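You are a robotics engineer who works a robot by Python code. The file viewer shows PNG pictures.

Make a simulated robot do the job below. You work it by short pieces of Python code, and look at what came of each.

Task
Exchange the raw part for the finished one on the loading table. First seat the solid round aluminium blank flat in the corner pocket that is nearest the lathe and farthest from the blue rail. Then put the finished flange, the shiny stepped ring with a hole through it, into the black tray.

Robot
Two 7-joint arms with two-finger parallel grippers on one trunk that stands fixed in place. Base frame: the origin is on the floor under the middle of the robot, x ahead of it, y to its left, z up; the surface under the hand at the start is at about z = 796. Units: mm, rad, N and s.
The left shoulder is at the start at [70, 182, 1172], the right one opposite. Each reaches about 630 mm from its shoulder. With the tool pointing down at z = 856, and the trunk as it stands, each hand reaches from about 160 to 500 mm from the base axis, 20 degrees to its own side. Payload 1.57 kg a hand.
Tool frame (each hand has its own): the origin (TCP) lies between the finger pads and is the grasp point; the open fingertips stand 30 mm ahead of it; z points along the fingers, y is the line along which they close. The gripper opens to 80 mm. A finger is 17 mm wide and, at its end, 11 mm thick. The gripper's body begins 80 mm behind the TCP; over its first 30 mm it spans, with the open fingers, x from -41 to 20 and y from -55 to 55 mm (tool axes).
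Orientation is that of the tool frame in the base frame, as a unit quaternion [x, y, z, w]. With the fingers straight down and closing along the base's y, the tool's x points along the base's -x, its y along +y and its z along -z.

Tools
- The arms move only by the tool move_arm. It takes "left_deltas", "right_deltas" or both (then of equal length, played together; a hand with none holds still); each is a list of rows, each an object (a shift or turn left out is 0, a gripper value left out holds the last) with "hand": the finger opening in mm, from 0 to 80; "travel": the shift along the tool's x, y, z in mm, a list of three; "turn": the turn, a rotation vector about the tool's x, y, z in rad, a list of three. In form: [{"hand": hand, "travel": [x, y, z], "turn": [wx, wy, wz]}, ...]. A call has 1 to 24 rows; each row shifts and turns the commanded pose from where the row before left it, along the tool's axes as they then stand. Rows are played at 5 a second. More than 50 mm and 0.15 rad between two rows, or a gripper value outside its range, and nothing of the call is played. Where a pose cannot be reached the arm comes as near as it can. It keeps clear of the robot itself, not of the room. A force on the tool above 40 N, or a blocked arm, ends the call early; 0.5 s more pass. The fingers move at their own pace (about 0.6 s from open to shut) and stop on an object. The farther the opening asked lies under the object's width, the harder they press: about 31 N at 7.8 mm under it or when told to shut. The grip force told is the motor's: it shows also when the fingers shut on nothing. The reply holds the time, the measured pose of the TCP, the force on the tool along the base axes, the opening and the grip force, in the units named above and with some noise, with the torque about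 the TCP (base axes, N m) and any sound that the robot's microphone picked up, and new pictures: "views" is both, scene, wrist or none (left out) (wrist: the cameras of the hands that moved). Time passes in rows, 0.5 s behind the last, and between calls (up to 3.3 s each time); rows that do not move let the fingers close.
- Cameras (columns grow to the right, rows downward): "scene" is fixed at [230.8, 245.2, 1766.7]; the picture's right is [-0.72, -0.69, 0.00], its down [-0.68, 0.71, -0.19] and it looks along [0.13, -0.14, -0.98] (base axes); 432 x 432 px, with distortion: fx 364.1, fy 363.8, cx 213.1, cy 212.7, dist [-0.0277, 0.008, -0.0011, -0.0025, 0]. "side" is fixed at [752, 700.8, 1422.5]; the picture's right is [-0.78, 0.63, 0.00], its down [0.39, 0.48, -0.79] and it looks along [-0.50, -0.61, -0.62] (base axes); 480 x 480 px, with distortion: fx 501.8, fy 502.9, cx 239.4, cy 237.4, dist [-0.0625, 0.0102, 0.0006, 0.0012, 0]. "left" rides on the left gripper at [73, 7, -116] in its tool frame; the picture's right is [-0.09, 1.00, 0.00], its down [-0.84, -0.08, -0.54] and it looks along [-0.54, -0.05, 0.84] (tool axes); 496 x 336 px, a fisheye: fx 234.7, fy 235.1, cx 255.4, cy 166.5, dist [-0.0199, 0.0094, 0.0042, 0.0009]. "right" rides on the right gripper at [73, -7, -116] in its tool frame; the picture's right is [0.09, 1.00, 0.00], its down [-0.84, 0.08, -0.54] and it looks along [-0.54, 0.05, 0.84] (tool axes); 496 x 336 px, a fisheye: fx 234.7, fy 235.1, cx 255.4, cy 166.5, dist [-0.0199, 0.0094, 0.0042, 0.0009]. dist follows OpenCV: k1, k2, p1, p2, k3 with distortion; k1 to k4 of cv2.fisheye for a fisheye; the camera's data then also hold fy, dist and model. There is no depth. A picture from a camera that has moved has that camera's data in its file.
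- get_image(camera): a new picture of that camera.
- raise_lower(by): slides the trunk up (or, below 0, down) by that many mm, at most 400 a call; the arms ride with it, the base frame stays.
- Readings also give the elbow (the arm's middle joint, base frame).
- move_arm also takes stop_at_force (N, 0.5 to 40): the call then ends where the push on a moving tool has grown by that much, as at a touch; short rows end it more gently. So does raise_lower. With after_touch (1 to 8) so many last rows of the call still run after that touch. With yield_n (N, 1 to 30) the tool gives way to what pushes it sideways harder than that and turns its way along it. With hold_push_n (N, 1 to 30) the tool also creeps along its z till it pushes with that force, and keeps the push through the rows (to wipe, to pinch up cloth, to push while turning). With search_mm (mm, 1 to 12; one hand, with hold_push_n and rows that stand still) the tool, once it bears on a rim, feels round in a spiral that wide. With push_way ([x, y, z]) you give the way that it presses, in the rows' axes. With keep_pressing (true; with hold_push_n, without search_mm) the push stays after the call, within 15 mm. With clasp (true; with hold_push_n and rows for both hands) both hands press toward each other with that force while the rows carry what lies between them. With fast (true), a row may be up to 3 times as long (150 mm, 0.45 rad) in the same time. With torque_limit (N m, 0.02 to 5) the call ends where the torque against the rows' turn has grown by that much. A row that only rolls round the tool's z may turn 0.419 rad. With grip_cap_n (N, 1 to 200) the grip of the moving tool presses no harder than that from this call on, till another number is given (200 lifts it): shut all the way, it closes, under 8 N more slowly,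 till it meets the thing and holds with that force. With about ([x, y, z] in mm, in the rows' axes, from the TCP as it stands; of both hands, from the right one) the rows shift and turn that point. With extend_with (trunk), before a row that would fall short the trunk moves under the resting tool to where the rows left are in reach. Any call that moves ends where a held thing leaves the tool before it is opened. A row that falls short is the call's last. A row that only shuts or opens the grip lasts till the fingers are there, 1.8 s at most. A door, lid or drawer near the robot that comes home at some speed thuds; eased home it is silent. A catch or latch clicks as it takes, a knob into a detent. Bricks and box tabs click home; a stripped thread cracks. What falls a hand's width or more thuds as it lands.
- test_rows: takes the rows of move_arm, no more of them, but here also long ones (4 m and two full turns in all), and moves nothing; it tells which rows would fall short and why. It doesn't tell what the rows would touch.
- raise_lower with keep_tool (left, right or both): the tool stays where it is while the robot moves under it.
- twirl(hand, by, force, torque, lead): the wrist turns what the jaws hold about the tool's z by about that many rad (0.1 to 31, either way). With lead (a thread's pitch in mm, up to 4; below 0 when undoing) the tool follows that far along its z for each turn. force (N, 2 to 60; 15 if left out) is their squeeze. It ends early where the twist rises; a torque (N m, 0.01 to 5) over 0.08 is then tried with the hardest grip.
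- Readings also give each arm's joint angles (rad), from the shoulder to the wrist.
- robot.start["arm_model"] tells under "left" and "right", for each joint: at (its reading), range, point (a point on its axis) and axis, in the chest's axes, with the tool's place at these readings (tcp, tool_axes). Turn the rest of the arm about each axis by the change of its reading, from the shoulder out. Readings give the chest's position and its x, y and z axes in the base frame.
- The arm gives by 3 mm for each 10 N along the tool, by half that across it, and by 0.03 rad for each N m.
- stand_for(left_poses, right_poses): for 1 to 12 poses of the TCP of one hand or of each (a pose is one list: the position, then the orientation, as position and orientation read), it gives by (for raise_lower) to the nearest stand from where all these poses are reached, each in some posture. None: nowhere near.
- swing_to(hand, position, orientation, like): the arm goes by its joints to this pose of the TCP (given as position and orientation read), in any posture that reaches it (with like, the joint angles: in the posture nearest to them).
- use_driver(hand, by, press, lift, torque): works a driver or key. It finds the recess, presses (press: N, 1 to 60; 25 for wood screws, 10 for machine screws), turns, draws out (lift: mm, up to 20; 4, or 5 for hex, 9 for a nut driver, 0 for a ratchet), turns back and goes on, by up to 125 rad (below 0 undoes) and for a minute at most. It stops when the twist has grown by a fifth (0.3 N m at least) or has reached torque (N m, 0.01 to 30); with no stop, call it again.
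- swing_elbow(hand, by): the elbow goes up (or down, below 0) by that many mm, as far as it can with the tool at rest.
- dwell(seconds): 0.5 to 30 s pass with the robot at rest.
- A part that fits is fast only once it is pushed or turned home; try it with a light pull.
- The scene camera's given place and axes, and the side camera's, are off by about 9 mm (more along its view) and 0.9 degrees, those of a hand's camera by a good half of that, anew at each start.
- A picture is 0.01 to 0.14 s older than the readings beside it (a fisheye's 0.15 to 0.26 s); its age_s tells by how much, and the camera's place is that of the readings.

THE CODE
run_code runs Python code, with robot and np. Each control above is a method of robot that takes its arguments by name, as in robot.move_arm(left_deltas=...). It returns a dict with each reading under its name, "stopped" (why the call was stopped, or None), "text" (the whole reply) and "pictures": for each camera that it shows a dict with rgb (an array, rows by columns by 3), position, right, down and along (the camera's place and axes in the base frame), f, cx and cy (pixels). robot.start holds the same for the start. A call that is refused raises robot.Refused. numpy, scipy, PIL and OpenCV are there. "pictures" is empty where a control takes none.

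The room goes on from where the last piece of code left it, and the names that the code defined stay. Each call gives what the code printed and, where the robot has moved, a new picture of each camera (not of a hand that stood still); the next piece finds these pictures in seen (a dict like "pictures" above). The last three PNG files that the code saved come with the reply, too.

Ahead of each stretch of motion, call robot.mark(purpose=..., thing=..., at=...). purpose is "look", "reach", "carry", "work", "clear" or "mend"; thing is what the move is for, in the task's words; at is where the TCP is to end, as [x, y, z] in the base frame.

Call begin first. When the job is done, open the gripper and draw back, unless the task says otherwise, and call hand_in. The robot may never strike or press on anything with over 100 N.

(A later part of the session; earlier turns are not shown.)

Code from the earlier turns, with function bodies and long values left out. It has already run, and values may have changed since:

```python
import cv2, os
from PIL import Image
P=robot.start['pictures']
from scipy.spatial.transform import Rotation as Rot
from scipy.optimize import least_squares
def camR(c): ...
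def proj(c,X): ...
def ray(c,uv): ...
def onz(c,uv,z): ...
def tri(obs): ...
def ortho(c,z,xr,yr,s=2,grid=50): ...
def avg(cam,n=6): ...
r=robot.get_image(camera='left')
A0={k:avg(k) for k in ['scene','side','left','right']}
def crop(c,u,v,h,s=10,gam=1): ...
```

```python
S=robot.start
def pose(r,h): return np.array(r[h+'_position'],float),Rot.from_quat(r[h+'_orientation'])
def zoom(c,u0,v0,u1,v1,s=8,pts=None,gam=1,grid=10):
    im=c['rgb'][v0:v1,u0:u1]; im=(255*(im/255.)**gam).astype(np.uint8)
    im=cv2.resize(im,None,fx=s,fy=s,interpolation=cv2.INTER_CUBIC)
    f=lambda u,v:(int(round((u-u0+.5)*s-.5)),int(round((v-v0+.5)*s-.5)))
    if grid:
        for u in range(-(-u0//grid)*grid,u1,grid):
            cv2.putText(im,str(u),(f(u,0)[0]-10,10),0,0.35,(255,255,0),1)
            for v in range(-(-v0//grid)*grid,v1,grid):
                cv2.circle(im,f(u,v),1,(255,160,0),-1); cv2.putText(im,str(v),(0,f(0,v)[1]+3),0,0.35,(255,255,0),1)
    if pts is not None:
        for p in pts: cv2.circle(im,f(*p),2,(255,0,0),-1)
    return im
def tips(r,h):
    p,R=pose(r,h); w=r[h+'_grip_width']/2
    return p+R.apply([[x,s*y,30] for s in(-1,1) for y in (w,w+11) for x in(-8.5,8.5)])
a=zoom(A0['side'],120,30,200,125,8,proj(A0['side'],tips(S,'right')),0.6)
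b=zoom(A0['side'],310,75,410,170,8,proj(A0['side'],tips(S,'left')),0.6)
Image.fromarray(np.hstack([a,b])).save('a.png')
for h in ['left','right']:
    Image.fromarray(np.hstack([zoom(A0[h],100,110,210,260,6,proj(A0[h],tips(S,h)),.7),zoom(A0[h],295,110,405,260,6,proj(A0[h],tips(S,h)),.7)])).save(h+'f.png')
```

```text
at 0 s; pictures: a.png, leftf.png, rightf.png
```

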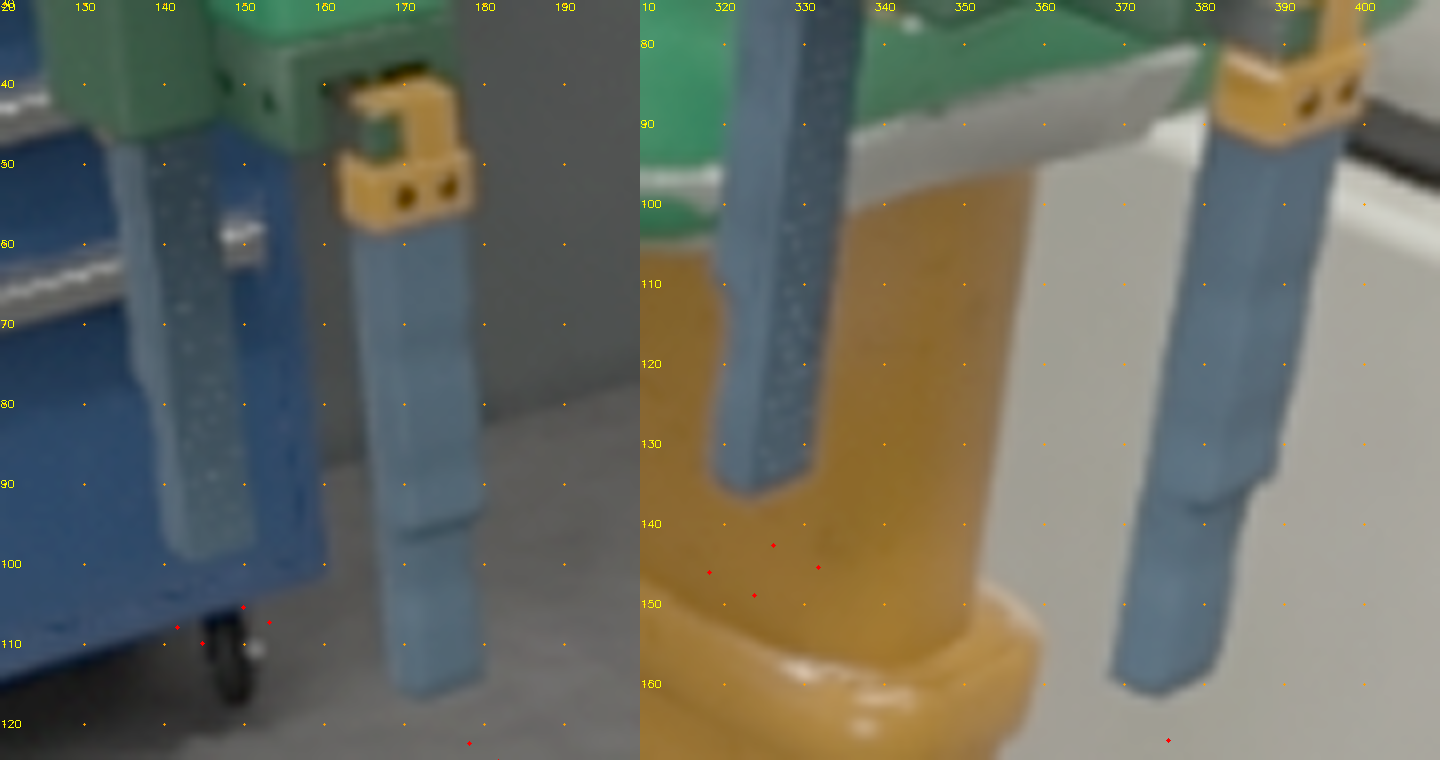

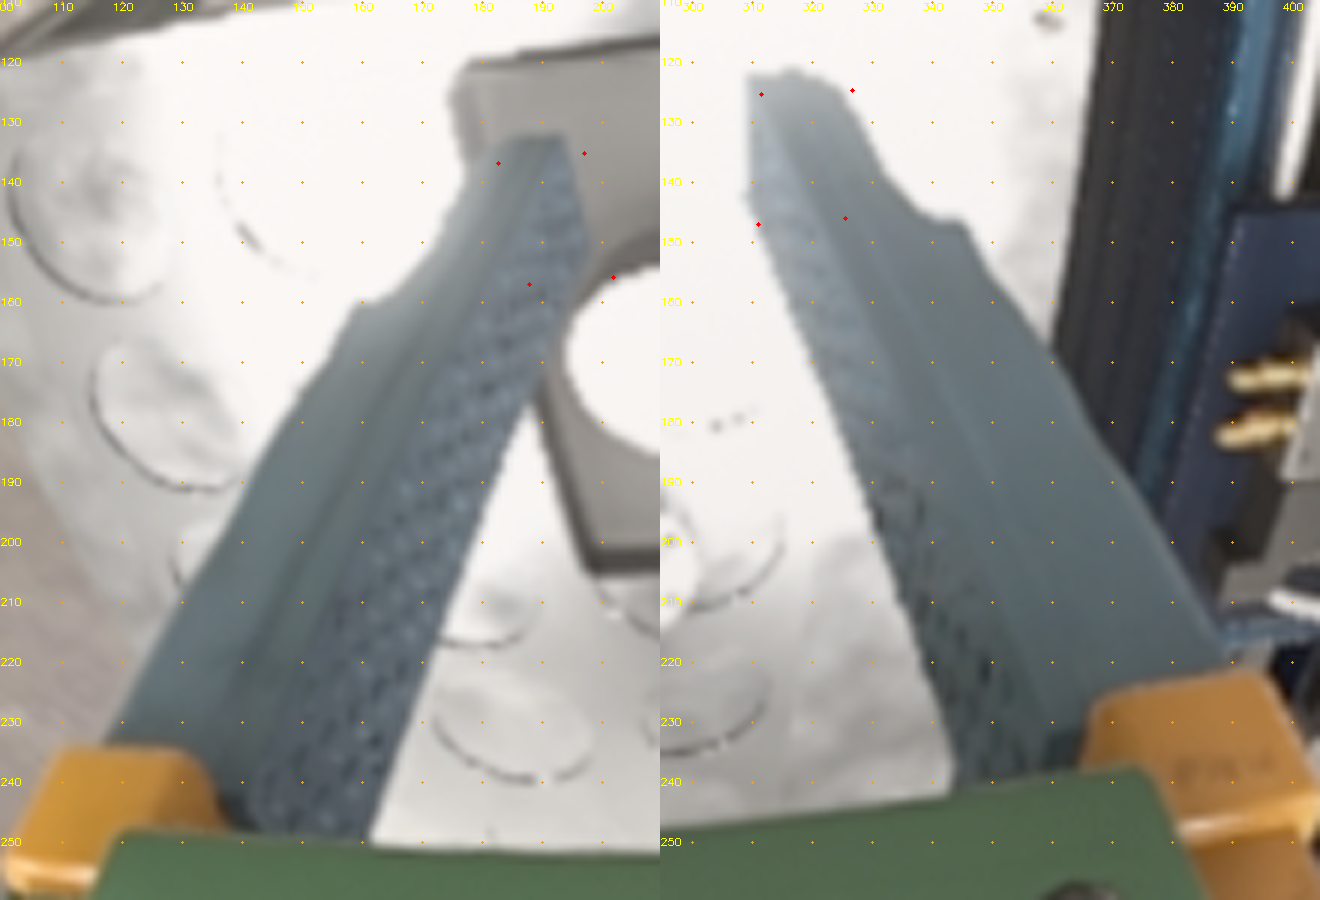

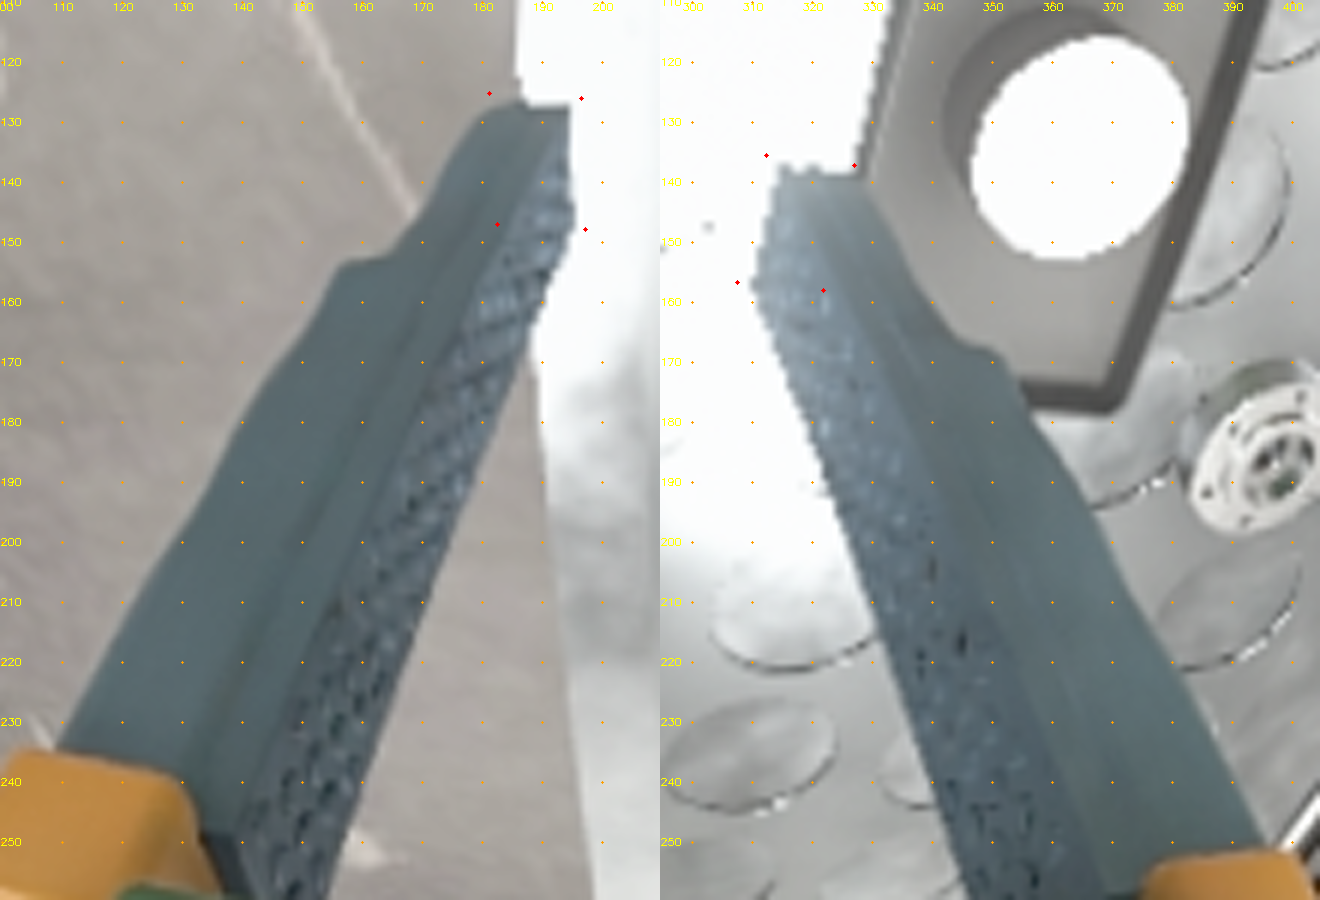

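```python
def adj(c,d):
    R0=camR(c); o=dict(c); o['position']=c['position']+R0.T@d[:3]
    R=Rot.from_rotvec(d[3:6]).as_matrix()@R0; o['right'],o['down'],o['along']=R; return o
def sample(c,uv,ch=None):
    g=c['rgbf'] if 'rgbf' in c else c['rgb'].astype(float)
    g=g.mean(2) if ch is None else g@np.array(ch)
    from scipy.ndimage import map_coordinates
    return map_coordinates(g,[uv[...,1],uv[...,0]],order=3,mode='nearest')
CAMS=['scene','side','left','right']
names=['zt','gx','gy','ga','px','py','pr','bx','by','bz','br','fx','fy','fz','fr','fa']
x0=dict(zt=796,gx=362,gy=-33,ga=0,px=98.5,py=108,pr=40.5,bx=428,by=208,bz=833,br=38,fx=555,fy=357,fz=816,fr=31.5,fa=0)
def pc(m,i,j):
    a=m['ga'];return np.array([m['gx']+i*m['px']*np.cos(a)-j*m['py']*np.sin(a),m['gy']+i*m['px']*np.sin(a)+j*m['py']*np.cos(a)])
def unpack(x):
    return dict(zip(names,x[:len(names)])),{k:x[len(names)+6*i:len(names)+6*i+6] for i,k in enumerate(CAMS)}
V={k+'0':(k,A0[k]) for k in CAMS}
# points: (view, fn(m)->3D, uv, sigma)
PT=[]
def o2uv(k,q,r): return proj(P[k],np.array([650-r/2,520-q/2,796.]))
for k,L in {'scene':[(0,1,898,579),(1,1,900,381),(2,1,903,188),(2,3,471,183),(0,0,1111,586)],'side':[(0,4,272,600),(0,1,935,605),(0,0,1160,607),(2,0,1160,205),(2,1,936,203),(2,2,716,200)],'right':[(0,0,1104,572),(1,0,1105,375),(2,0,1107,178),(0,1,887,573),(0,4,246,573)]}.items():
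    for i,j,q,r in L: PT.append((k+'0',lambda m,i=i,j=j:np.r_[pc(m,i,j),m['zt']],o2uv(k,q,r),1.5))
def hole(m,n): a=m['fa']+n*np.pi/3; return np.array([m['fx']+m['fr']*np.cos(a),m['fy']+m['fr']*np.sin(a),m['fz']])
H={'scene':((97,227),[(339,208),(421,284),(390,400),(278,433),(195,358),(224,241)]),
'side':((194,410),[(279,55),(486,120),(524,315),(341,454),(124,385),(95,184)]),
'left':((286,204),[(309,245),(427,278),(431,380),(325,436),(211,402),(201,306)]),
'right':((397,185),[(367,233),(424,285),(275,438),(211,391),(256,286)])}
for k,((u,v),L) in H.items():
    uv=np.array([[u-32+(a+.5)/10-.5,v-32+(b+.5)/10-.5] for a,b in L]); X=onz(A0[k],uv,816)
    cen=least_squares(lambda p:np.hypot(*(X[:,:2]-p[:2]).T)-p[2],np.r_[X[:,:2].mean(0),31]).x
    ang=np.degrees(np.arctan2(X[:,1]-cen[1],X[:,0]-cen[0])); print(k,cen.round(1),ang.round())
    for w,a in zip(uv,ang): PT.append((k+'0',lambda m,n=round(a/60):hole(m,n),w,.3))
def tp(h,v,r=S):
    p,R=pose(r,h); X=p+R.apply(v); return lambda m:X
PT+=[('left0',tp('left',[8.5,-40,30]),(193.7,131.5),1),('left0',tp('left',[-8.5,-40,30]),(198.3,152),1),('left0',tp('left',[8.5,40,30]),(308.8,121.8),1),('left0',tp('left',[-8.5,40,30]),(308.3,143.3),1),
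('right0',tp('right',[8.5,-40,30]),(194.8,127),1),('right0',tp('right',[-8.5,-40,30]),(195.7,148),1),('right0',tp('right',[8.5,40,30]),(314,136.8),1),('right0',tp('right',[-8.5,40,30]),(309.5,158),1),
('side0',tp('right',[-8.5,-40,30]),(143,99.8),1),('side0',tp('right',[8.5,-40,30]),(151.3,97.5),1),('side0',tp('right',[-8.5,51,30]),(171.8,117),1),('side0',tp('right',[8.5,51,30]),(180,114.3),1),
('side0',tp('left',[-8.5,-40,30]),(323.5,136.8),1),('side0',tp('left',[8.5,-40,30]),(331.2,133.3),1),('side0',tp('left',[-8.5,-51,30]),(318,134),1),('side0',tp('left',[-8.5,40,30]),(368,159),1),('side0',tp('left',[-8.5,51,30]),(374,162),1),('side0',tp('left',[8.5,51,30]),(381.3,158.3),1)]
CI=[] # circles: (view, fn(m)->(cx,cy,z,r), uv array, sigma mm)
def res(x,parts=False):
    m,D=unpack(x); C={v:adj(c,D[k]) for v,(k,c) in V.items()}
    R=[[(m['zt']-796)/1.5]]
    for k in CAMS:
        s=1 if k in('scene','side') else .55
        R+=[D[k][:3]/(np.array([4.5,4.5,7])*s),D[k][3:]/(0.0095*s)]
    R+=[[(m[n]-x0[n])/50 for n in names]]
    for v,f,uv,s in PT: R.append((proj(C[v],f(m))-uv)/s)
    for v,f,uv,s in CI:
        a,b,z,r=f(m); X=onz(C[v],uv,z); R.append((np.hypot(X[:,0]-a,X[:,1]-b)-r)/s)
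    return R if parts else np.concatenate(R)
def solve():
    global xs,M,D,C,sol
    sol=least_squares(res,xs,loss='soft_l1',f_scale=1.5,x_scale='jac'); xs=sol.x; M,D=unpack(xs); C={v:adj(c,D[k]) for v,(k,c) in V.items()}
    sd=np.sqrt(np.diag(np.linalg.inv(sol.jac.T@sol.jac)))
    print({n:(round(float(M[n]),3 if n in('ga','fa') else 1),round(float(s),2)) for n,s in zip(names,sd)}); print({k:np.r_[D[k][:3],np.degrees(D[k][3:])].round(2).tolist() for k in D}); print('rms',np.sqrt(np.mean(sol.fun**2)),len(sol.fun))
xs=np.r_[[x0[n] for n in names],np.zeros(24)]
solve()
for k in ['left','side','right']:
    im=ortho(C[k+'0'],M['zt'],(280,820),(-100,520),2)
    for i in range(5):
        for j in range(5):
            p=pc(M,i,j)
            for a in np.linspace(0,6.28,24): cv2.circle(im,(int((520-p[1]-M['pr']*np.sin(a))*2),int((820-p[0]-M['pr']*np.cos(a))*2)),1,(0,0,255),-1)
    Image.fromarray(im).save(f'o_{k}.png')
```

```text
scene [557.  354.2  31.1] [ -59. -118. -179.  123.   63.    2.]
side [548.4 345.6  32.2] [-118. -178.  122.   63.    4.  -57.]
left [551.1 360.6  31.3] [-176.  125.   61.    2.  -58. -118.]
right [556.1 360.2  31.2] [-179.  125.    2.  -57. -117.]
{'zt': (796.4, 1.24), 'gx': (362.4, 1.71), 'gy': (-31.4, 1.64), 'ga': (-0.004, 0.01), 'px': (97.7, 0.91), 'py': (107.4, 0.67), 'pr': (40.5, 50.0), 'bx': (428.0, 50.0), 'by': (208.0, 50.0), 'bz': (833.0, 50.0), 'br': (38.0, 50.0), 'fx': (556.8, 1.48), 'fy': (360.0, 1.26), 'fz': (814.9, 1.52), 'fr': (31.4, 0.17), 'fa': (0.045, 0.01)}
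{'scene': [-0.33, 0.33, 0.15, 0.08, 0.21, 0.46], 'side': [1.4, 8.78, 3.53, 0.56, -0.0, -0.08], 'left': [2.89, 1.83, 1.41, 0.2, 0.29, -0.06], 'right': [-0.6, -1.03, 3.02, -0.01, -0.13, -0.2]}
rms 0.44945055153247854 155
at 0 s; pictures: o_left.png, o_side.png, o_right.png
```

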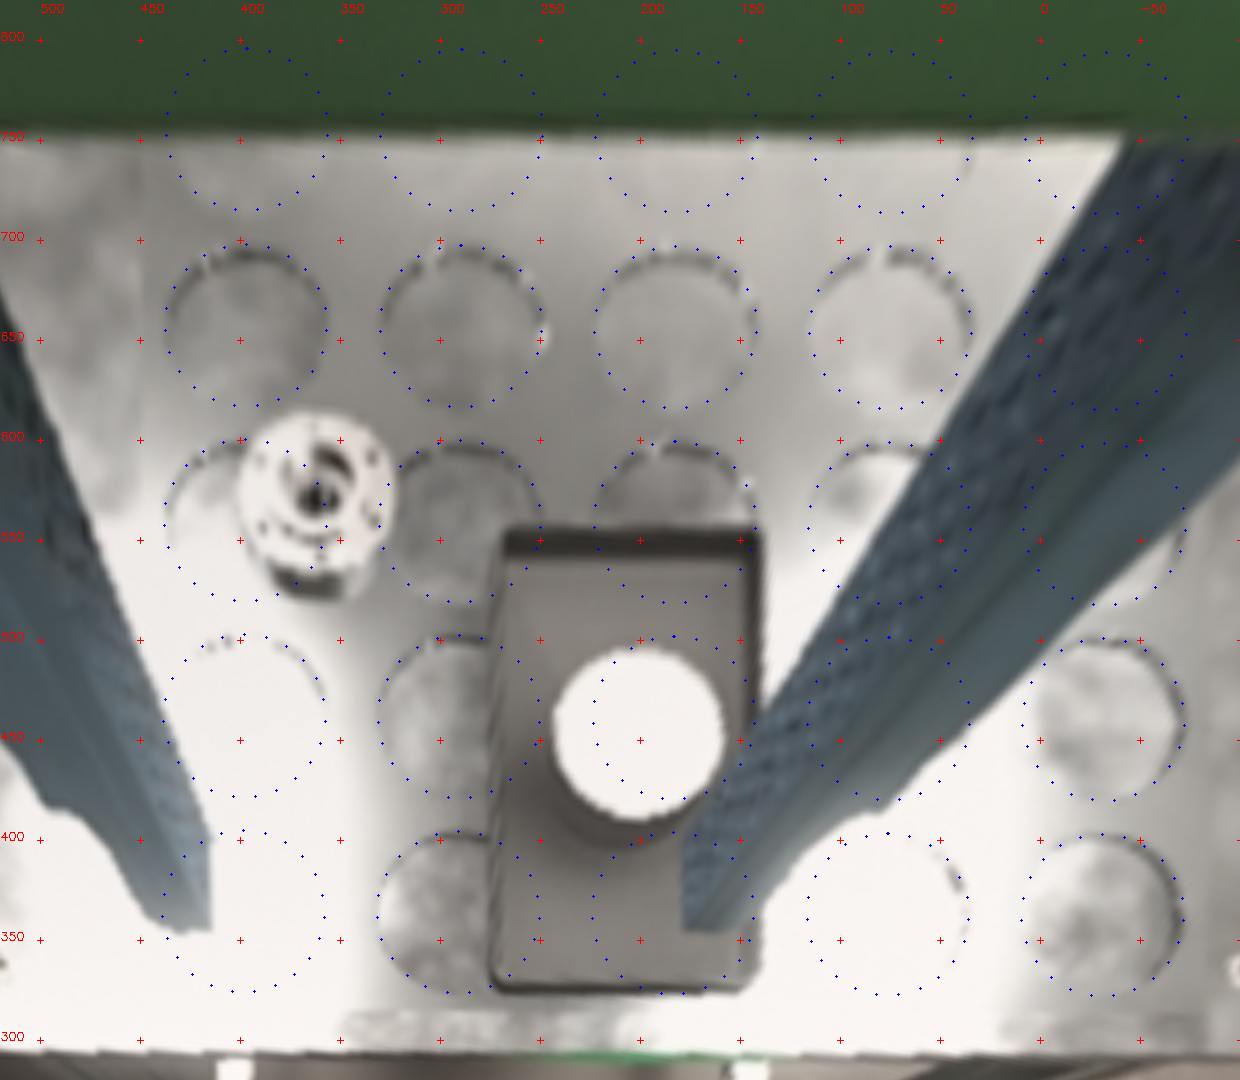

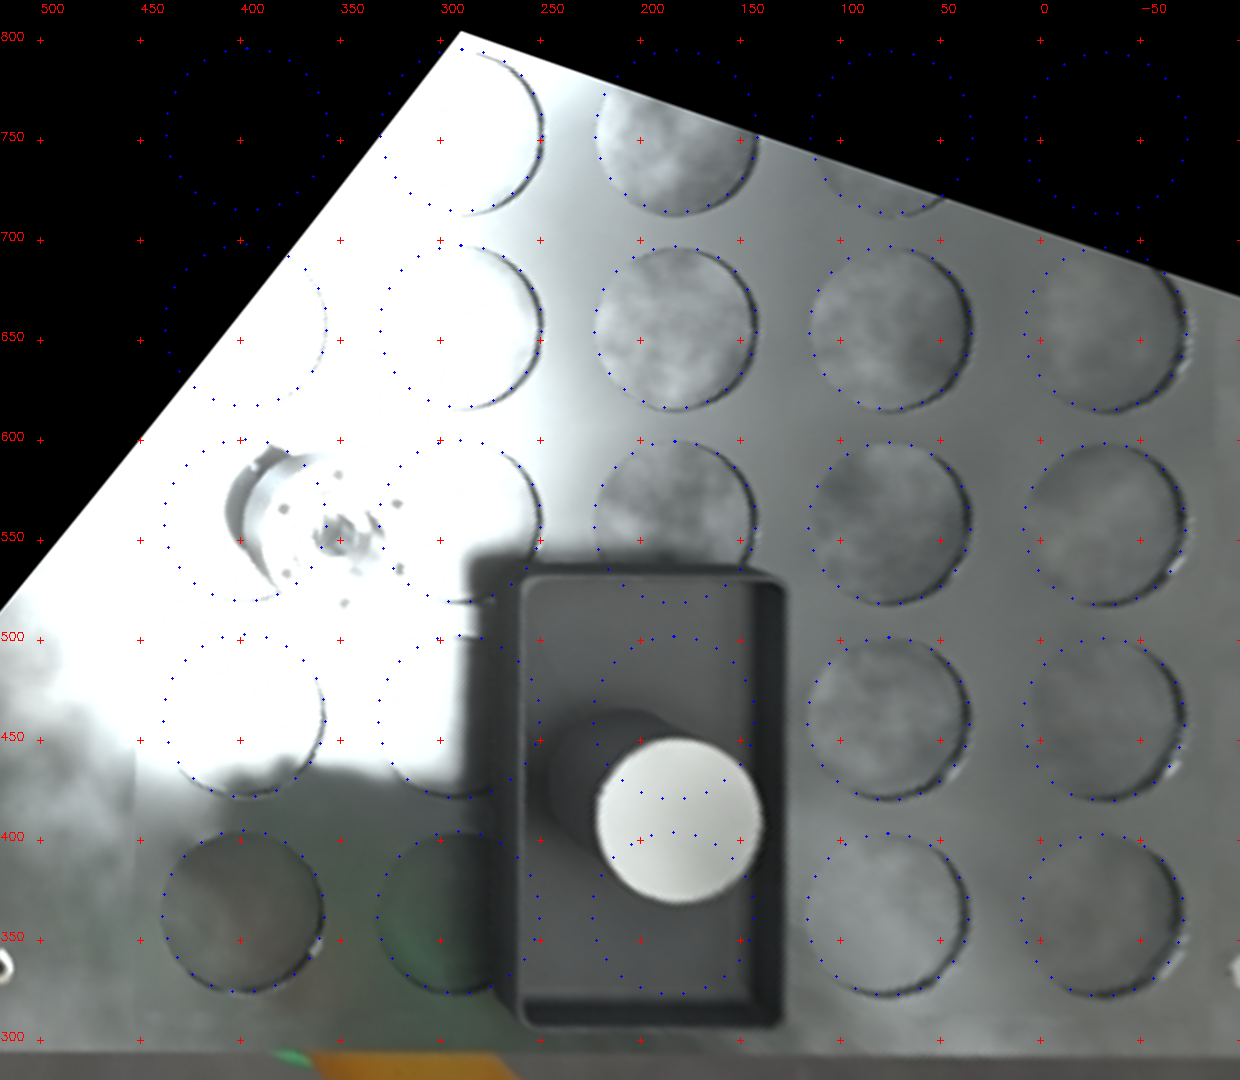

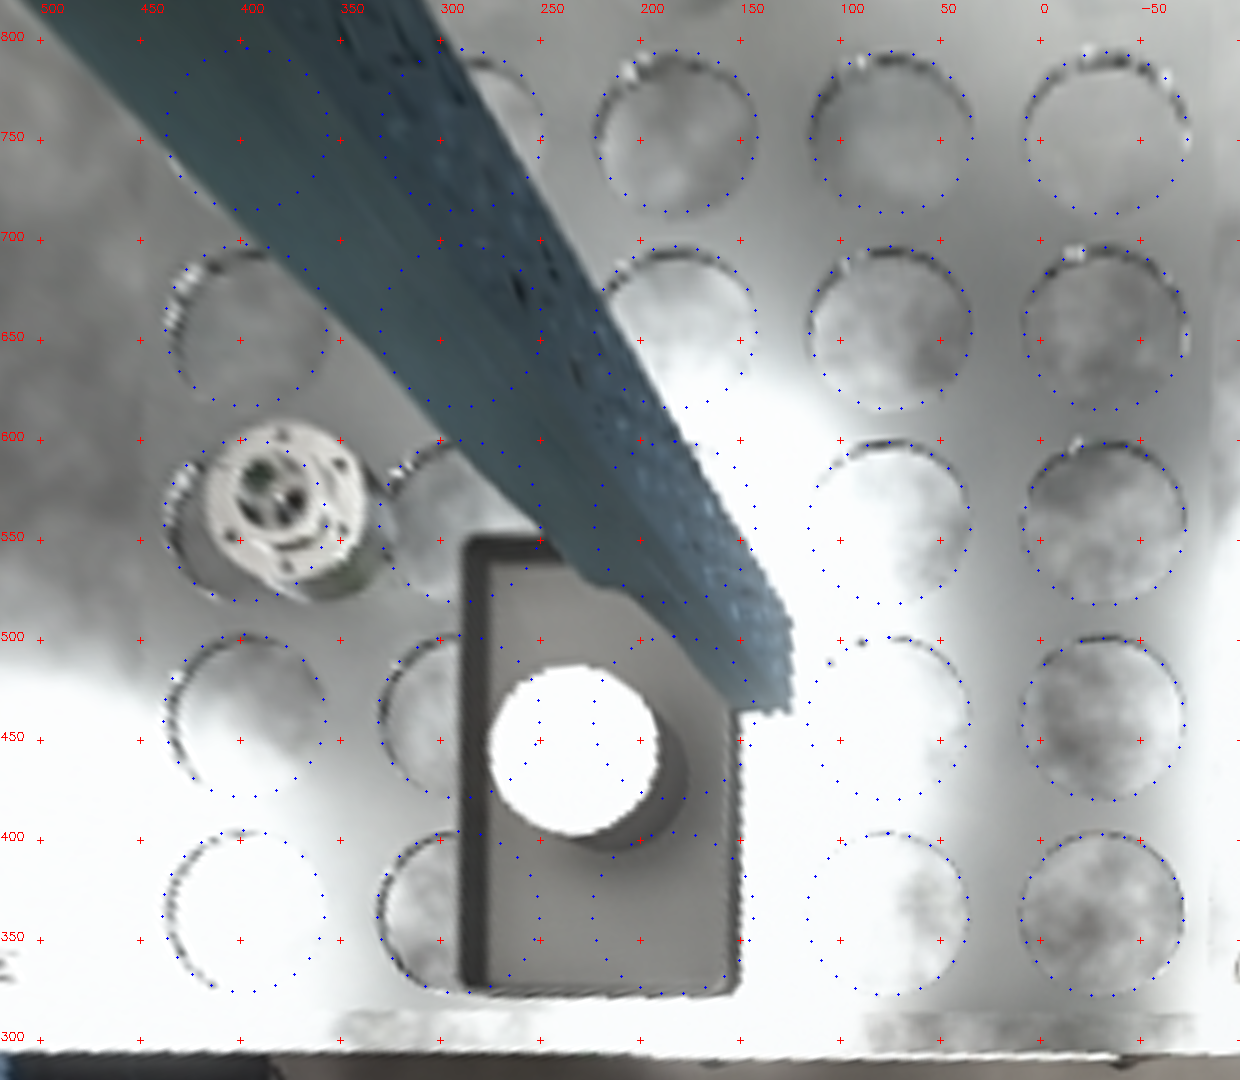

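```python
from scipy.ndimage import gaussian_filter1d as gf
def radial(c,cx,cy,z,r,w,angs,mode,thr=8):
    out=[];rs=np.arange(r-w,r+w+.01,.1)
    for a in angs:
        X=np.c_[cx+rs*np.cos(a),cy+rs*np.sin(a),np.full(len(rs),z)]; uv=proj(c,X)
        h_,w_=c['rgb'].shape[:2]
        if uv.min()<2 or uv[:,0].max()>w_-3 or uv[:,1].max()>h_-3: continue
        g=sample(c,uv); 
        col=c['rgb'][np.round(uv[:,1]).astype(int),np.round(uv[:,0]).astype(int)].astype(int)
        if mode=='fall':
            hi=g[:15].mean(); lo=g[-15:].mean()
            if hi-lo<thr: continue
            k=np.where(g<(hi+lo)/2)[0][0]; out.append(uv[k])
        elif mode=='ridge':
            if (col.max(1)-col.min(1)).max()>16 or min(g[0],g[-1])<85: continue
            k=g.argmin()
            if k<8 or k>len(g)-9: continue
            if min(g[:k].max(),g[k:].max())-g[k]<thr: continue
            out.append(uv[k])
    return np.array(out)
angs=np.radians(np.arange(0,360,10))
fb=lambda m:(m['bx'],m['by'],m['bz'],m['br'])
CI=[]
for v in V:
    p=[430,210]
    for it in range(2):
        uv=radial(C[v],*p,832,38,9 if it==0 else 5,angs,'fall',40); X=onz(C[v],uv,832)
        cen=least_squares(lambda p:np.hypot(*(X[:,:2]-p[:2]).T)-p[2],np.r_[p,38],loss='soft_l1').x; p=cen[:2]
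    print(v,len(uv),cen.round(1)); CI.append((v,fb,uv,1.2))
names+=['pd']; x0['pd']=1.5; xs=np.insert(xs,len(names)-1,1.5)
def addpockets(v,I=range(7),sig=2.5,skip=[(0,2),(1,2),(2,2),(0,3),(1,3),(2,3),(2,4)]):
    n=0
    for i in I:
        for j in range(5):
            if (i,j) in skip: continue
            uv=radial(C[v],*pc(M,i,j),M['zt']-1.5,40.3,5,angs,'ridge',12)
            if len(uv)>=4: CI.append((v,lambda m,i=i,j=j:(*pc(m,i,j),m['zt']-m['pd'],m['pr']),uv,sig)); n+=len(uv)
    print(v,n)
for v in V: addpockets(v,range(7) if v=='scene0' else range(5))
solve()
for k in ['scene','side']:
    Image.fromarray(ortho(C[k+'0'],813,(300,620),(120,420),3,20)).save(f'o_{k}.png')
```

```text
scene0 36 [429.6 211.4  38.3]
side0 36 [429.7 210.8  38.6]
left0 36 [430.2 211.3  38.6]
right0 36 [431.  212.2  38.5]
scene0 172
side0 181
left0 64
right0 173
{'zt': (797.0, 1.23), 'gx': (363.6, 0.74), 'gy': (-29.8, 0.84), 'ga': (-0.0, 0.0), 'px': (97.1, 0.27), 'py': (107.0, 0.25), 'pr': (40.4, 0.28), 'bx': (430.1, 0.74), 'by': (212.5, 0.56), 'bz': (833.8, 0.87), 'br': (38.4, 0.13), 'fx': (556.1, 1.16), 'fy': (361.5, 0.83), 'fz': (816.4, 1.06), 'fr': (31.3, 0.16), 'fa': (0.048, 0.01), 'pd': (1.3, 1.21)}
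{'scene': [-3.84, -5.69, -0.94, 0.41, 0.08, 0.77], 'side': [3.66, 10.33, 4.86, 0.45, 0.14, 0.08], 'left': [2.59, 2.02, 0.31, 0.23, 0.15, 0.09], 'right': [-1.34, -1.68, 3.13, 0.12, -0.4, -0.17]}
rms 0.3523294031340521 890
at 0 s; pictures: o_scene.png, o_side.png
```

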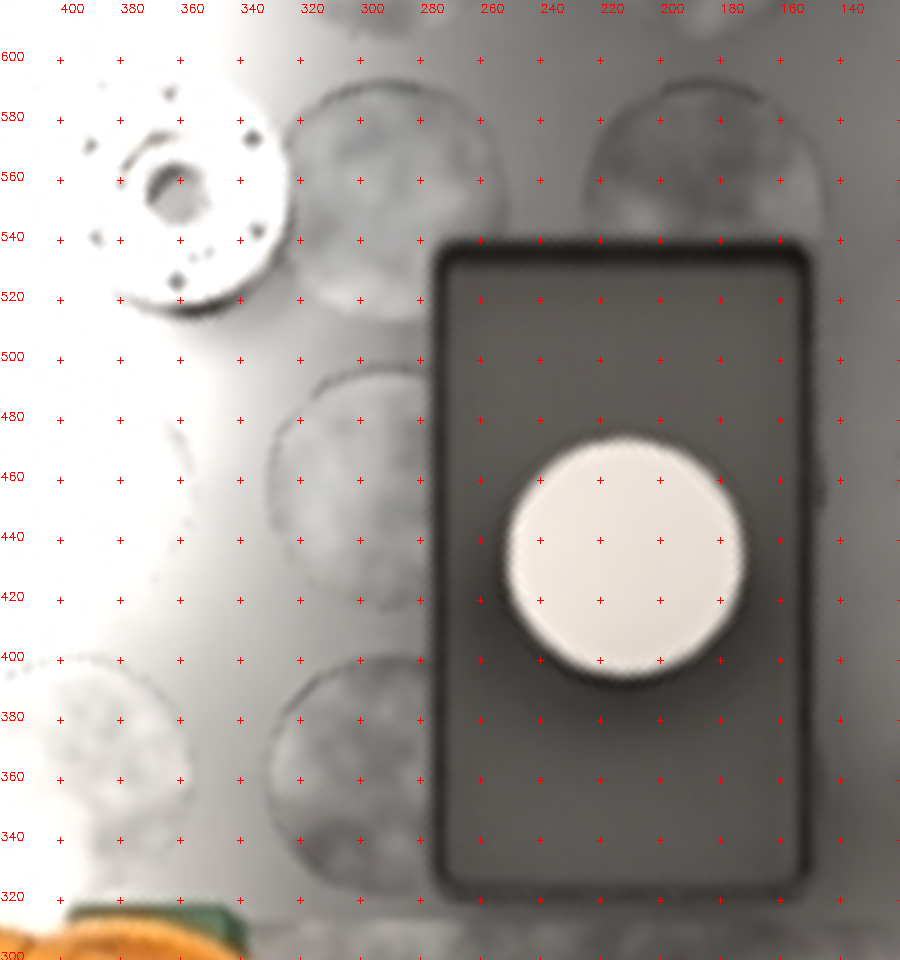

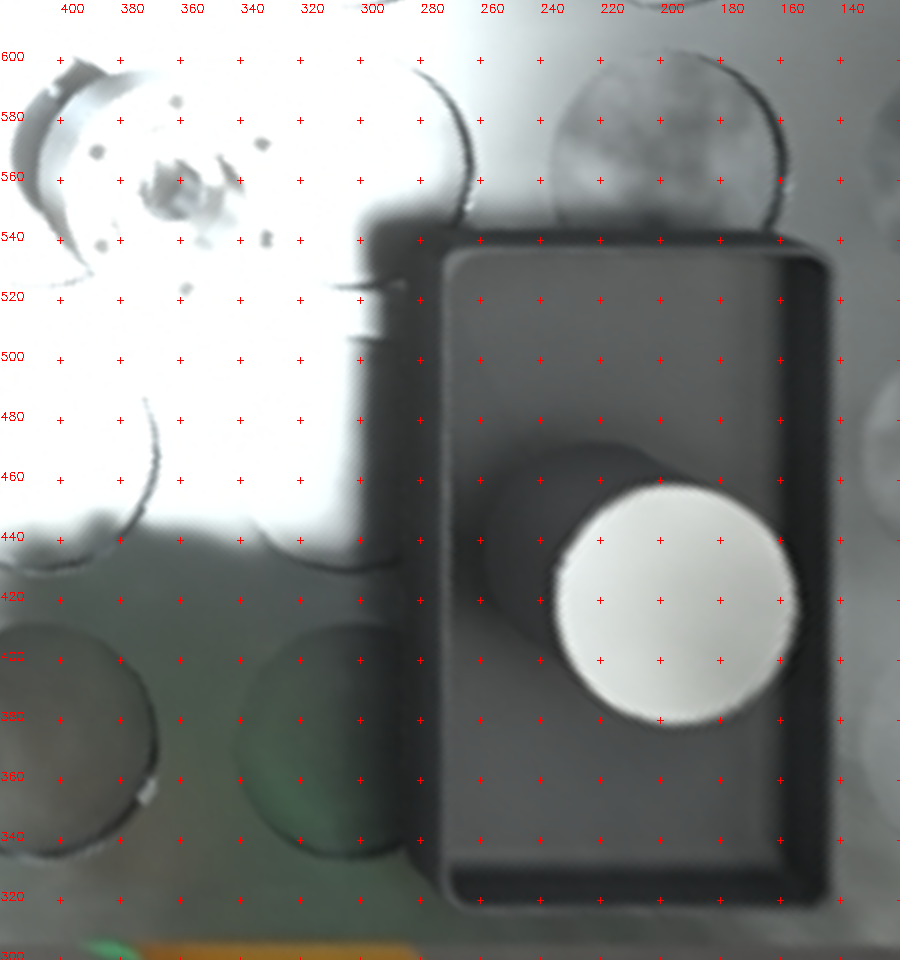

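```python
from scipy.spatial.transform import Slerp
from scipy.interpolate import CubicSpline, PchipInterpolator
DOWN=Rot.from_quat([0,1,0,0])
def ori(yaw=0,tilt=0): return Rot.from_euler('z',yaw,degrees=True)*Rot.from_euler('y',-tilt,degrees=True)*DOWN
def rows_from(p,R,poses,hand=None):
    out=[]
    for i,(q,Q) in enumerate(poses):
        d={'travel':R.inv().apply(np.array(q,float)-p).tolist(),'turn':(R.inv()*Q).as_rotvec().tolist()}
        if hand is not None: d['hand']=hand
        out.append(d); p,R=np.array(q,float),Q
    return out
pl,Rl=pose(S,'left'); pr_,Rr=pose(S,'right')
print(ori(20,35).apply([0,0,1]))
for yaw in (0,-20,-35):
    L=[([430,212,890],ori()),([430,212,838],ori()),([430,212,885],ori()),([364,-30,880],ori(yaw)),([364,-30,830],ori(yaw))]
    Rr_=[([300,-260,1090],ori())]*5
    print(yaw,robot.test_rows(left_deltas=rows_from(pl,Rl,L),right_deltas=rows_from(pr_,Rr,Rr_))['text'])
for t in (0,15,25,30,35,40,45):
    Q=ori(20,t); p=np.array([556,361.5,806])-Q.apply([0,0,24])
    print(t,robot.stand_for(left_poses=[list(p)+list(Q.as_quat())])['text'])
print(robot.stand_for(left_poses=[[430,212,838,0,1,0,0],[364,-30,830,0,1,0,0]])['text'])
```

```text
[ 0.53898554  0.19617469 -0.81915204]
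0 left hand would fall short: row 1, 2, 3, 4, 5 (row 1: joint 1, 2 at its end (1 is at the shoulder); short by 33.0 mm and 0.0 rad; the last pose is in reach with the trunk moved by 50.0 mm; with extend_with the robot looks for a place from which the rows are in reach)
-20 left hand would fall short: row 1, 2, 3, 4, 5 (row 1: joint 1, 2 at its end (1 is at the shoulder); short by 33.0 mm and 0.0 rad; the last pose is in reach with the trunk moved by 50.0 mm; with extend_with the robot looks for a place from which the rows are in reach)
-35 left hand would fall short: row 1, 2, 3, 4, 5 (row 1: joint 1, 2 at its end (1 is at the shoulder); short by 33.0 mm and 0.0 rad; the last pose is in reach with the trunk moved by 50.0 mm; with extend_with the robot looks for a place from which the rows are in reach)
0 by: None
15 by: None
25 by: None
30 by: None
35 by: -200.0
40 by: -200.0
45 by: -200.0
by: None
at 0 s; pictures: scene, side
```

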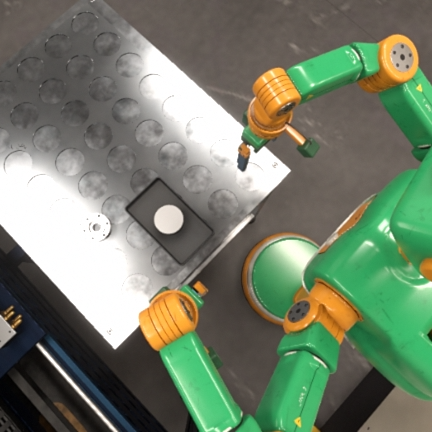

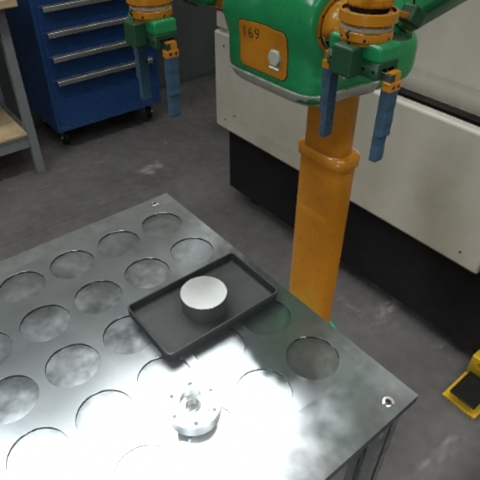

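```python
AM=S['arm_model']; CH=np.array(S['chest position']); CA=np.array(S['chest axes']).T
def fk(h,q,dz=0,full=False):
    m=AM[h]; R=np.eye(3); t=np.zeros(3); pts=[]
    for i in range(7):
        a=np.array(m['axis'][i]); a/=np.linalg.norm(a); p=np.array(m['point'][i]); pts.append(R@p+t)
        Ri=cv2.Rodrigues(a*(q[i]-m['at'][i]))[0]; t=R@(p-Ri@p)+t; R=R@Ri
    o=CH+[0,0,dz]; p=o+CA@(R@np.array(m['tcp'])+t); T=CA@R@np.array(m['tool_axes']).T
    return (p,T,o+np.array(pts)@CA.T) if full else (p,T)
def ik(h,p,Q,q0,dz=0,mg=0.05,w=0.05):
    lo,hi=np.array(AM[h]['range']).T; Qm=Q.as_matrix(); q0=np.clip(q0,lo+mg+1e-3,hi-mg-1e-3)
    def f(q):
        a,T=fk(h,q,dz); return np.r_[a-p,200*cv2.Rodrigues(Qm.T@T)[0].ravel(),w*(q-q0)]
    s=least_squares(f,q0,bounds=(lo+mg,hi-mg),max_nfev=60); return s.x,np.linalg.norm(s.fun[:6])
ql=np.array(S['left_joint angles']); qr=np.array(S['right_joint angles'])
print(fk('left',ql,0,True)); print(fk('right',qr,0,True)[2].round())
def sf(h,L):
    return robot.stand_for(**{h+'_poses':[list(map(float,p))+list(Q.as_quat()) for p,Q in L]})['text']
B=[430,212,838]; K=[364,-30,832]
for t in (0,10,20,30,40):
    print(t,'L blank',sf('left',[(B,ori(0,t))]),'L pocket',[sf('left',[(K,ori(y,t))]) for y in (0,-35,-60)],'R blank',sf('right',[(B,ori(47,t))]),'R pocket',sf('right',[(K,ori(30,t))]))
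```

```text
(array([ 239.53698284,  314.60331552, 1109.18459055]), array([[-1.00000875e+00, -3.98014824e-03,  4.93900217e-05],
       [-3.99659093e-03,  1.00000017e+00,  5.38422379e-04],
       [-4.51367472e-05,  5.49415367e-04, -1.00001842e+00]]), array([[  69.649     ,  129.82723   , 1172.0726    ],
       [  69.6283391 ,  182.02738001, 1172.09429995],
       [  54.42439058,  232.28763607, 1211.25454505],
       [  40.37020123,  351.36302291, 1308.77677932],
       [ 107.32855326,  350.61973358, 1322.09057523],
       [ 239.53468274,  314.47829479, 1319.18844775],
       [ 239.57342551,  314.45392559, 1264.18738587]]))
[[  70. -130. 1172.]
 [  70. -182. 1172.]
 [ 131. -190. 1195.]
 [ 274. -186. 1252.]
 [ 312. -133. 1272.]
 [ 351.   -5. 1299.]
 [ 351.   -5. 1244.]]
0 L blank by: -100.0 L pocket ['by: None', 'by: None', 'by: None'] R blank by: None R pocket by: -100.0
10 L blank by: -100.0 L pocket ['by: None', 'by: 0.0', 'by: 0.0'] R blank by: None R pocket by: 0.0
20 L blank by: 0.0 L pocket ['by: 0.0', 'by: 0.0', 'by: 0.0'] R blank by: None R pocket by: 0.0
30 L blank by: 0.0 L pocket ['by: 0.0', 'by: 0.0', 'by: 0.0'] R blank by: None R pocket by: 0.0
40 L blank by: 0.0 L pocket ['by: 0.0', 'by: 0.0', 'by: 0.0'] R blank by: -200.0 R pocket by: 0.0
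at 0 s; pictures: scene, side
```

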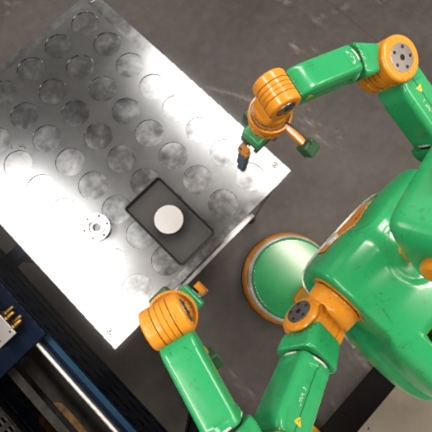

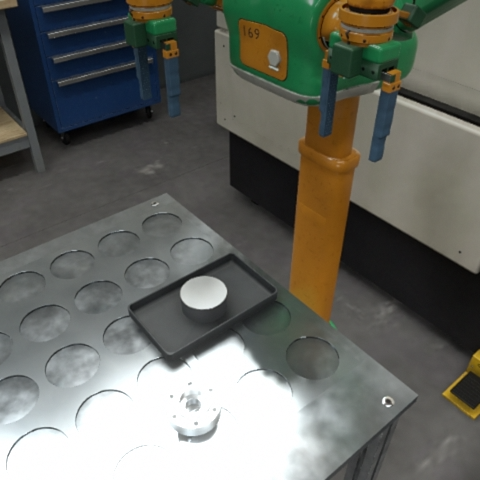

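```python
lo,hi=np.array(AM['left']['range']).T
def ikc(h,p,Q,q0,dz):
    Qm=Q.as_matrix(); mid=(lo+hi)/2; half=(hi-lo)/2
    def f(q):
        a,T=fk(h,q,dz); return np.r_[a-p,200*cv2.Rodrigues(Qm.T@T)[0].ravel(),2*((q-mid)/half)**3]
    s=least_squares(f,np.clip(q0,lo+.011,hi-.011),bounds=(lo+.01,hi-.01),max_nfev=150); return s.x,np.linalg.norm(s.fun[:6])
def gp(c,Q,d=22): return np.array(c,float)-Q.apply([0,0,d])
for name,q0 in (('nat',[1.0,.7,-.6,1.5,2.3,-1.2,0.5]),('flip',[-.5,2.3,1,1.5,2.3,-1.2,0.5])):
  for dz in (-100,-150,-200):
    for tb,tf in ((25,42),):
        q=np.array(q0); print(name,dz)
        for n,c,Q in [('preB',[430,212,880],ori(0,tb)),('B',[430,212,817],ori(0,tb)),('preK',[364,-30,860],ori(-35,tb)),('K',[364,-30,811],ori(-35,tb)),('preF',[545,357,850],ori(20,tf)),('F',[556,361,810],ori(20,tf)),('T',[450,211,812],ori(0,tf))]:
            q,e=ikc('left',gp(c,Q),Q,q,dz); print('  ',n,q.round(2),round(e,1),'margin',np.minimum(q-lo,hi-q).min().round(2),fk('left',q,dz,True)[2][3].round())
```

```text
nat -100
   preB [ 1.6   1.06 -1.52  2.    1.26 -1.38  0.97] 0.0 margin 0.51 [ 196.  362. 1077.]
   B [ 1.27  1.04 -1.41  1.98  1.03 -1.29  0.99] 0.0 margin 0.53 [ 194.  360. 1038.]
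   preK [ 1.65  0.31 -1.66  2.    1.22 -1.29  1.15] 0.0 margin 0.51 [ 284.  228. 1087.]
   K [ 1.42  0.31 -1.66  1.97  1.   -1.3   1.13] 0.0 margin 0.54 [ 282.  228. 1038.]
   preF [ 1.3   0.99 -1.38  1.36  0.88 -0.98  0.89] 0.0 margin 1.03 [ 203.  353. 1039.]
   F [ 1.12  0.89 -1.23  1.18  0.8  -0.89  0.82] 0.0 margin 1.12 [ 212.  338. 1012.]
   T [ 0.83  1.08 -1.13  2.13  0.53 -1.16  1.12] 0.0 margin 0.38 [164. 366. 998.]
nat -150
   preB [ 1.83  1.03 -1.58  1.95  1.43 -1.46  0.93] 0.0 margin 0.55 [ 196.  358. 1055.]
   B [ 1.53  1.06 -1.5   2.01  1.21 -1.36  0.97] 0.0 margin 0.51 [ 196.  362. 1019.]
   preK [ 1.84  0.32 -1.62  1.97  1.43 -1.29  1.1 ] 0.0 margin 0.54 [ 277.  229. 1078.]
   K [ 1.65  0.31 -1.66  2.    1.22 -1.29  1.15] 0.0 margin 0.51 [ 284.  228. 1038.]
   preF [ 1.34  1.   -1.22  1.39  0.92 -1.16  0.78] 0.0 margin 0.85 [204. 354. 999.]
   F [ 1.25  0.94 -1.23  1.27  0.88 -1.02  0.78] 0.0 margin 0.99 [211. 346. 984.]
   T [ 1.14  1.15 -1.26  2.2   0.73 -1.24  1.13] 0.0 margin 0.31 [172. 372. 982.]
nat -200
   preB [ 2.03  0.98 -1.61  1.85  1.57 -1.54  0.87] 0.0 margin 0.46 [ 196.  351. 1033.]
   B [ 1.77  1.04 -1.56  1.97  1.38 -1.44  0.94] 0.0 margin 0.54 [196. 360. 998.]
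   preK [ 1.99  0.31 -1.56  1.89  1.63 -1.34  1.01] 0.0 margin 0.62 [ 266.  228. 1059.]
   K [ 1.84  0.32 -1.62  1.97  1.44 -1.29  1.1 ] 0.0 margin 0.54 [ 277.  229. 1028.]
   preF [ 1.56  0.99 -1.31  1.36  1.03 -1.25  0.73] 0.0 margin 0.76 [208. 353. 976.]
   F [ 1.45  0.96 -1.32  1.29  0.99 -1.12  0.74] 0.0 margin 0.88 [213. 348. 960.]
   T [ 1.45  1.16 -1.37  2.22  0.94 -1.31  1.11] 0.0 margin 0.29 [176. 374. 964.]
flip -100
   preB [-0.8   2.28  0.67  2.    1.5  -0.89  1.07] 0.0 margin 0.28 [ 192.  338. 1166.]
   B [-0.99  2.35  0.58  1.98  1.23 -0.73  1.29] 0.0 margin 0.16 [ 215.  329. 1145.]
   preK [-1.14  2.56  1.12  2.22  1.3  -0.81  1.13] 53.6 margin 0.01 [ 249.  286. 1144.]
   K [-1.14  2.56  0.93  2.24  1.11 -0.65  1.23] 70.6 margin 0.01 [ 250.  288. 1140.]
   preF [-1.12  2.37  0.5   1.36  1.24 -0.5   1.28] 0.0 margin 0.03 [ 226.  326. 1126.]
   F [-1.14  2.56  0.19  1.32  1.08 -0.23  1.7 ] 16.5 margin 0.01 [ 246.  299. 1129.]
   T [-1.1   2.32  0.49  2.13  0.43 -0.79  1.94] 0.0 margin 0.06 [ 218.  334. 1126.]
flip -150
   preB [-0.7   2.26  0.76  1.95  1.68 -1.05  0.93] 0.0 margin 0.3 [ 179.  340. 1128.]
   B [-0.84  2.29  0.65  2.01  1.45 -0.86  1.11] 0.0 margin 0.27 [ 197.  337. 1112.]
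   preK [-1.14  2.56  1.33  2.18  1.47 -0.99  1.04] 43.8 margin 0.01 [ 248.  285. 1098.]
   K [-1.14  2.56  1.13  2.22  1.3  -0.81  1.13] 53.3 margin 0.01 [ 249.  286. 1094.]
   preF [-0.98  2.33  0.56  1.39  1.4  -0.63  1.07] 0.0 margin 0.17 [ 212.  333. 1095.]
   F [-1.14  2.4   0.54  1.27  1.39 -0.5   1.13] 0.1 margin 0.01 [ 230.  322. 1075.]
   T [-0.89  2.25  0.52  2.2   0.71 -0.8   1.7 ] 0.0 margin 0.27 [ 195.  345. 1099.]
flip -200
   preB [-0.63  2.28  0.87  1.85  1.82 -1.21  0.82] 0.0 margin 0.29 [ 172.  337. 1089.]
   B [-0.72  2.27  0.74  1.97  1.63 -1.01  0.97] 0.0 margin 0.3 [ 182.  340. 1075.]
   preK [-1.14  2.56  1.53  2.11  1.61 -1.15  0.96] 41.4 margin 0.01 [ 247.  284. 1052.]
   K [-1.14  2.56  1.34  2.18  1.47 -0.99  1.04] 43.7 margin 0.01 [ 248.  285. 1048.]
   preF [-0.88  2.31  0.65  1.36  1.53 -0.78  0.9 ] 0.0 margin 0.26 [ 202.  335. 1058.]
   F [-1.01  2.35  0.61  1.29  1.51 -0.65  0.95] 0.0 margin 0.14 [ 218.  328. 1043.]
   T [-0.7   2.2   0.59  2.22  1.01 -0.85  1.45] 0.0 margin 0.29 [ 173.  352. 1065.]
at 0 s; pictures: none, as the robot has not moved
```

```python
QB=ori(0,20)
for dz in (0,-100):
  for q0 in ([1.0,.7,-.6,1.5,2.3,-1.2,0.5],):
    p=gp([425,212.5,900],QB)
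    q,e=ikc('left',p,QB,np.array(q0),dz); print(dz,p.round(),q.round(2),e)
    for s in np.linspace(0,1,11):
        a,T,pts=fk('left',ql+(q-ql)*s,dz,True); print('  ',a.round(),T[:,2].round(2),pts[3].round())
```

```text
0 [417. 212. 921.] [ 1.27  1.   -1.44  1.89  1.1  -1.29  0.93] 0.005275755789481665
   [ 240.  315. 1109.] [ 0.  0. -1.] [  40.  351. 1309.]
   [ 249.  332. 1087.] [ 0.05 -0.04 -1.  ] [  39.  369. 1283.]
   [ 260.  342. 1062.] [ 0.08 -0.07 -0.99] [  42.  383. 1256.]
   [ 274.  345. 1034.] [ 0.11 -0.1  -0.99] [  51.  393. 1230.]
   [ 290.  340. 1007.] [ 0.12 -0.12 -0.99] [  64.  399. 1205.]
   [308. 329. 981.] [ 0.14 -0.12 -0.98] [  82.  401. 1182.]
   [329. 313. 959.] [ 0.16 -0.11 -0.98] [ 103.  399. 1164.]
   [350. 291. 942.] [ 0.18 -0.1  -0.98] [ 127.  393. 1149.]
   [373. 267. 929.] [ 0.22 -0.07 -0.97] [ 152.  383. 1139.]
   [395. 240. 922.] [ 0.27 -0.04 -0.96] [ 177.  370. 1135.]
   [417. 213. 921.] [ 0.34 -0.   -0.94] [ 201.  354. 1135.]
-100 [417. 212. 921.] [ 1.75  1.01 -1.59  1.9   1.43 -1.45  0.9 ] 0.006820609992926295
   [ 240.  315. 1009.] [ 0.  0. -1.] [  40.  351. 1209.]
   [246. 327. 993.] [ 0.06 -0.07 -1.  ] [  33.  369. 1181.]
   [256. 331. 974.] [ 0.1  -0.14 -0.99] [  34.  383. 1153.]
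   [270. 328. 954.] [ 0.14 -0.19 -0.97] [  43.  393. 1126.]
   [288. 318. 936.] [ 0.16 -0.23 -0.96] [  58.  399. 1102.]
   [308. 303. 921.] [ 0.17 -0.25 -0.95] [  79.  401. 1084.]
   [330. 284. 911.] [ 0.18 -0.25 -0.95] [ 103.  399. 1072.]
   [352. 263. 905.] [ 0.19 -0.22 -0.96] [ 130.  393. 1067.]
   [374. 244. 905.] [ 0.22 -0.17 -0.96] [ 157.  383. 1070.]
   [396. 226. 910.] [ 0.27 -0.09 -0.96] [ 182.  371. 1080.]
   [417. 213. 921.] [ 0.34 -0.   -0.94] [ 203.  355. 1096.]
at 0 s; pictures: none, as the robot has not moved
```

```python
p=gp([422,212.5,893],QB); q,e=ikc('left',p,QB,np.array([1.27,1,-1.44,1.89,1.1,-1.29,.93]),0)
robot.mark(purpose='reach',thing='aluminium blank',at=gp([430,212.5,817],QB).round().tolist())
r1=robot.swing_to(hand='left',position=p.tolist(),orientation=QB.as_quat().tolist(),like=q.tolist())
print(p,QB.as_quat()); print(r1['text'])
```

```text
[414.47555685 212.5        913.67323766] [0.         0.98480775 0.         0.17364818]
time_s: 3.0
left_position: [412.9, 212.8, 914.1]
left_orientation: [-0.001, 0.985, 0.0, 0.174]
left_wrist_force: [1.1, -0.1, 0.2]
left_torque: [0.01, 0.01, 0.03]
left_grip_width: 80.2
left_grasp_force: 0.0
left_joint angles: [1.197, 1.009, -1.375, 1.923, 1.058, -1.312, 0.949]
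left_elbow: [193.9, 353.9, 1127.3]
right_position: [353.4, -3.2, 1090.7]
right_orientation: [-0.001, 1.0, -0.001, -0.001]
right_wrist_force: [-0.3, 0.0, -0.1]
right_torque: [0.01, 0.04, -0.01]
right_grip_width: 79.7
right_grasp_force: 0.2
right_joint angles: [1.939, 0.12, -1.485, 1.351, -1.237, 1.77, -1.861]
right_elbow: [275.3, -185.3, 1255.3]
trunk travel left (down, up): [-810.0, 130.0]
chest position: [2.9, 1.7, 1171.4]
chest axes: [[1.0, 0.0, -0.0028], [0.0, 1.0, -0.0012], [0.0028, 0.0012, 1.0]]
at 3 s; pictures: scene, left, side
```

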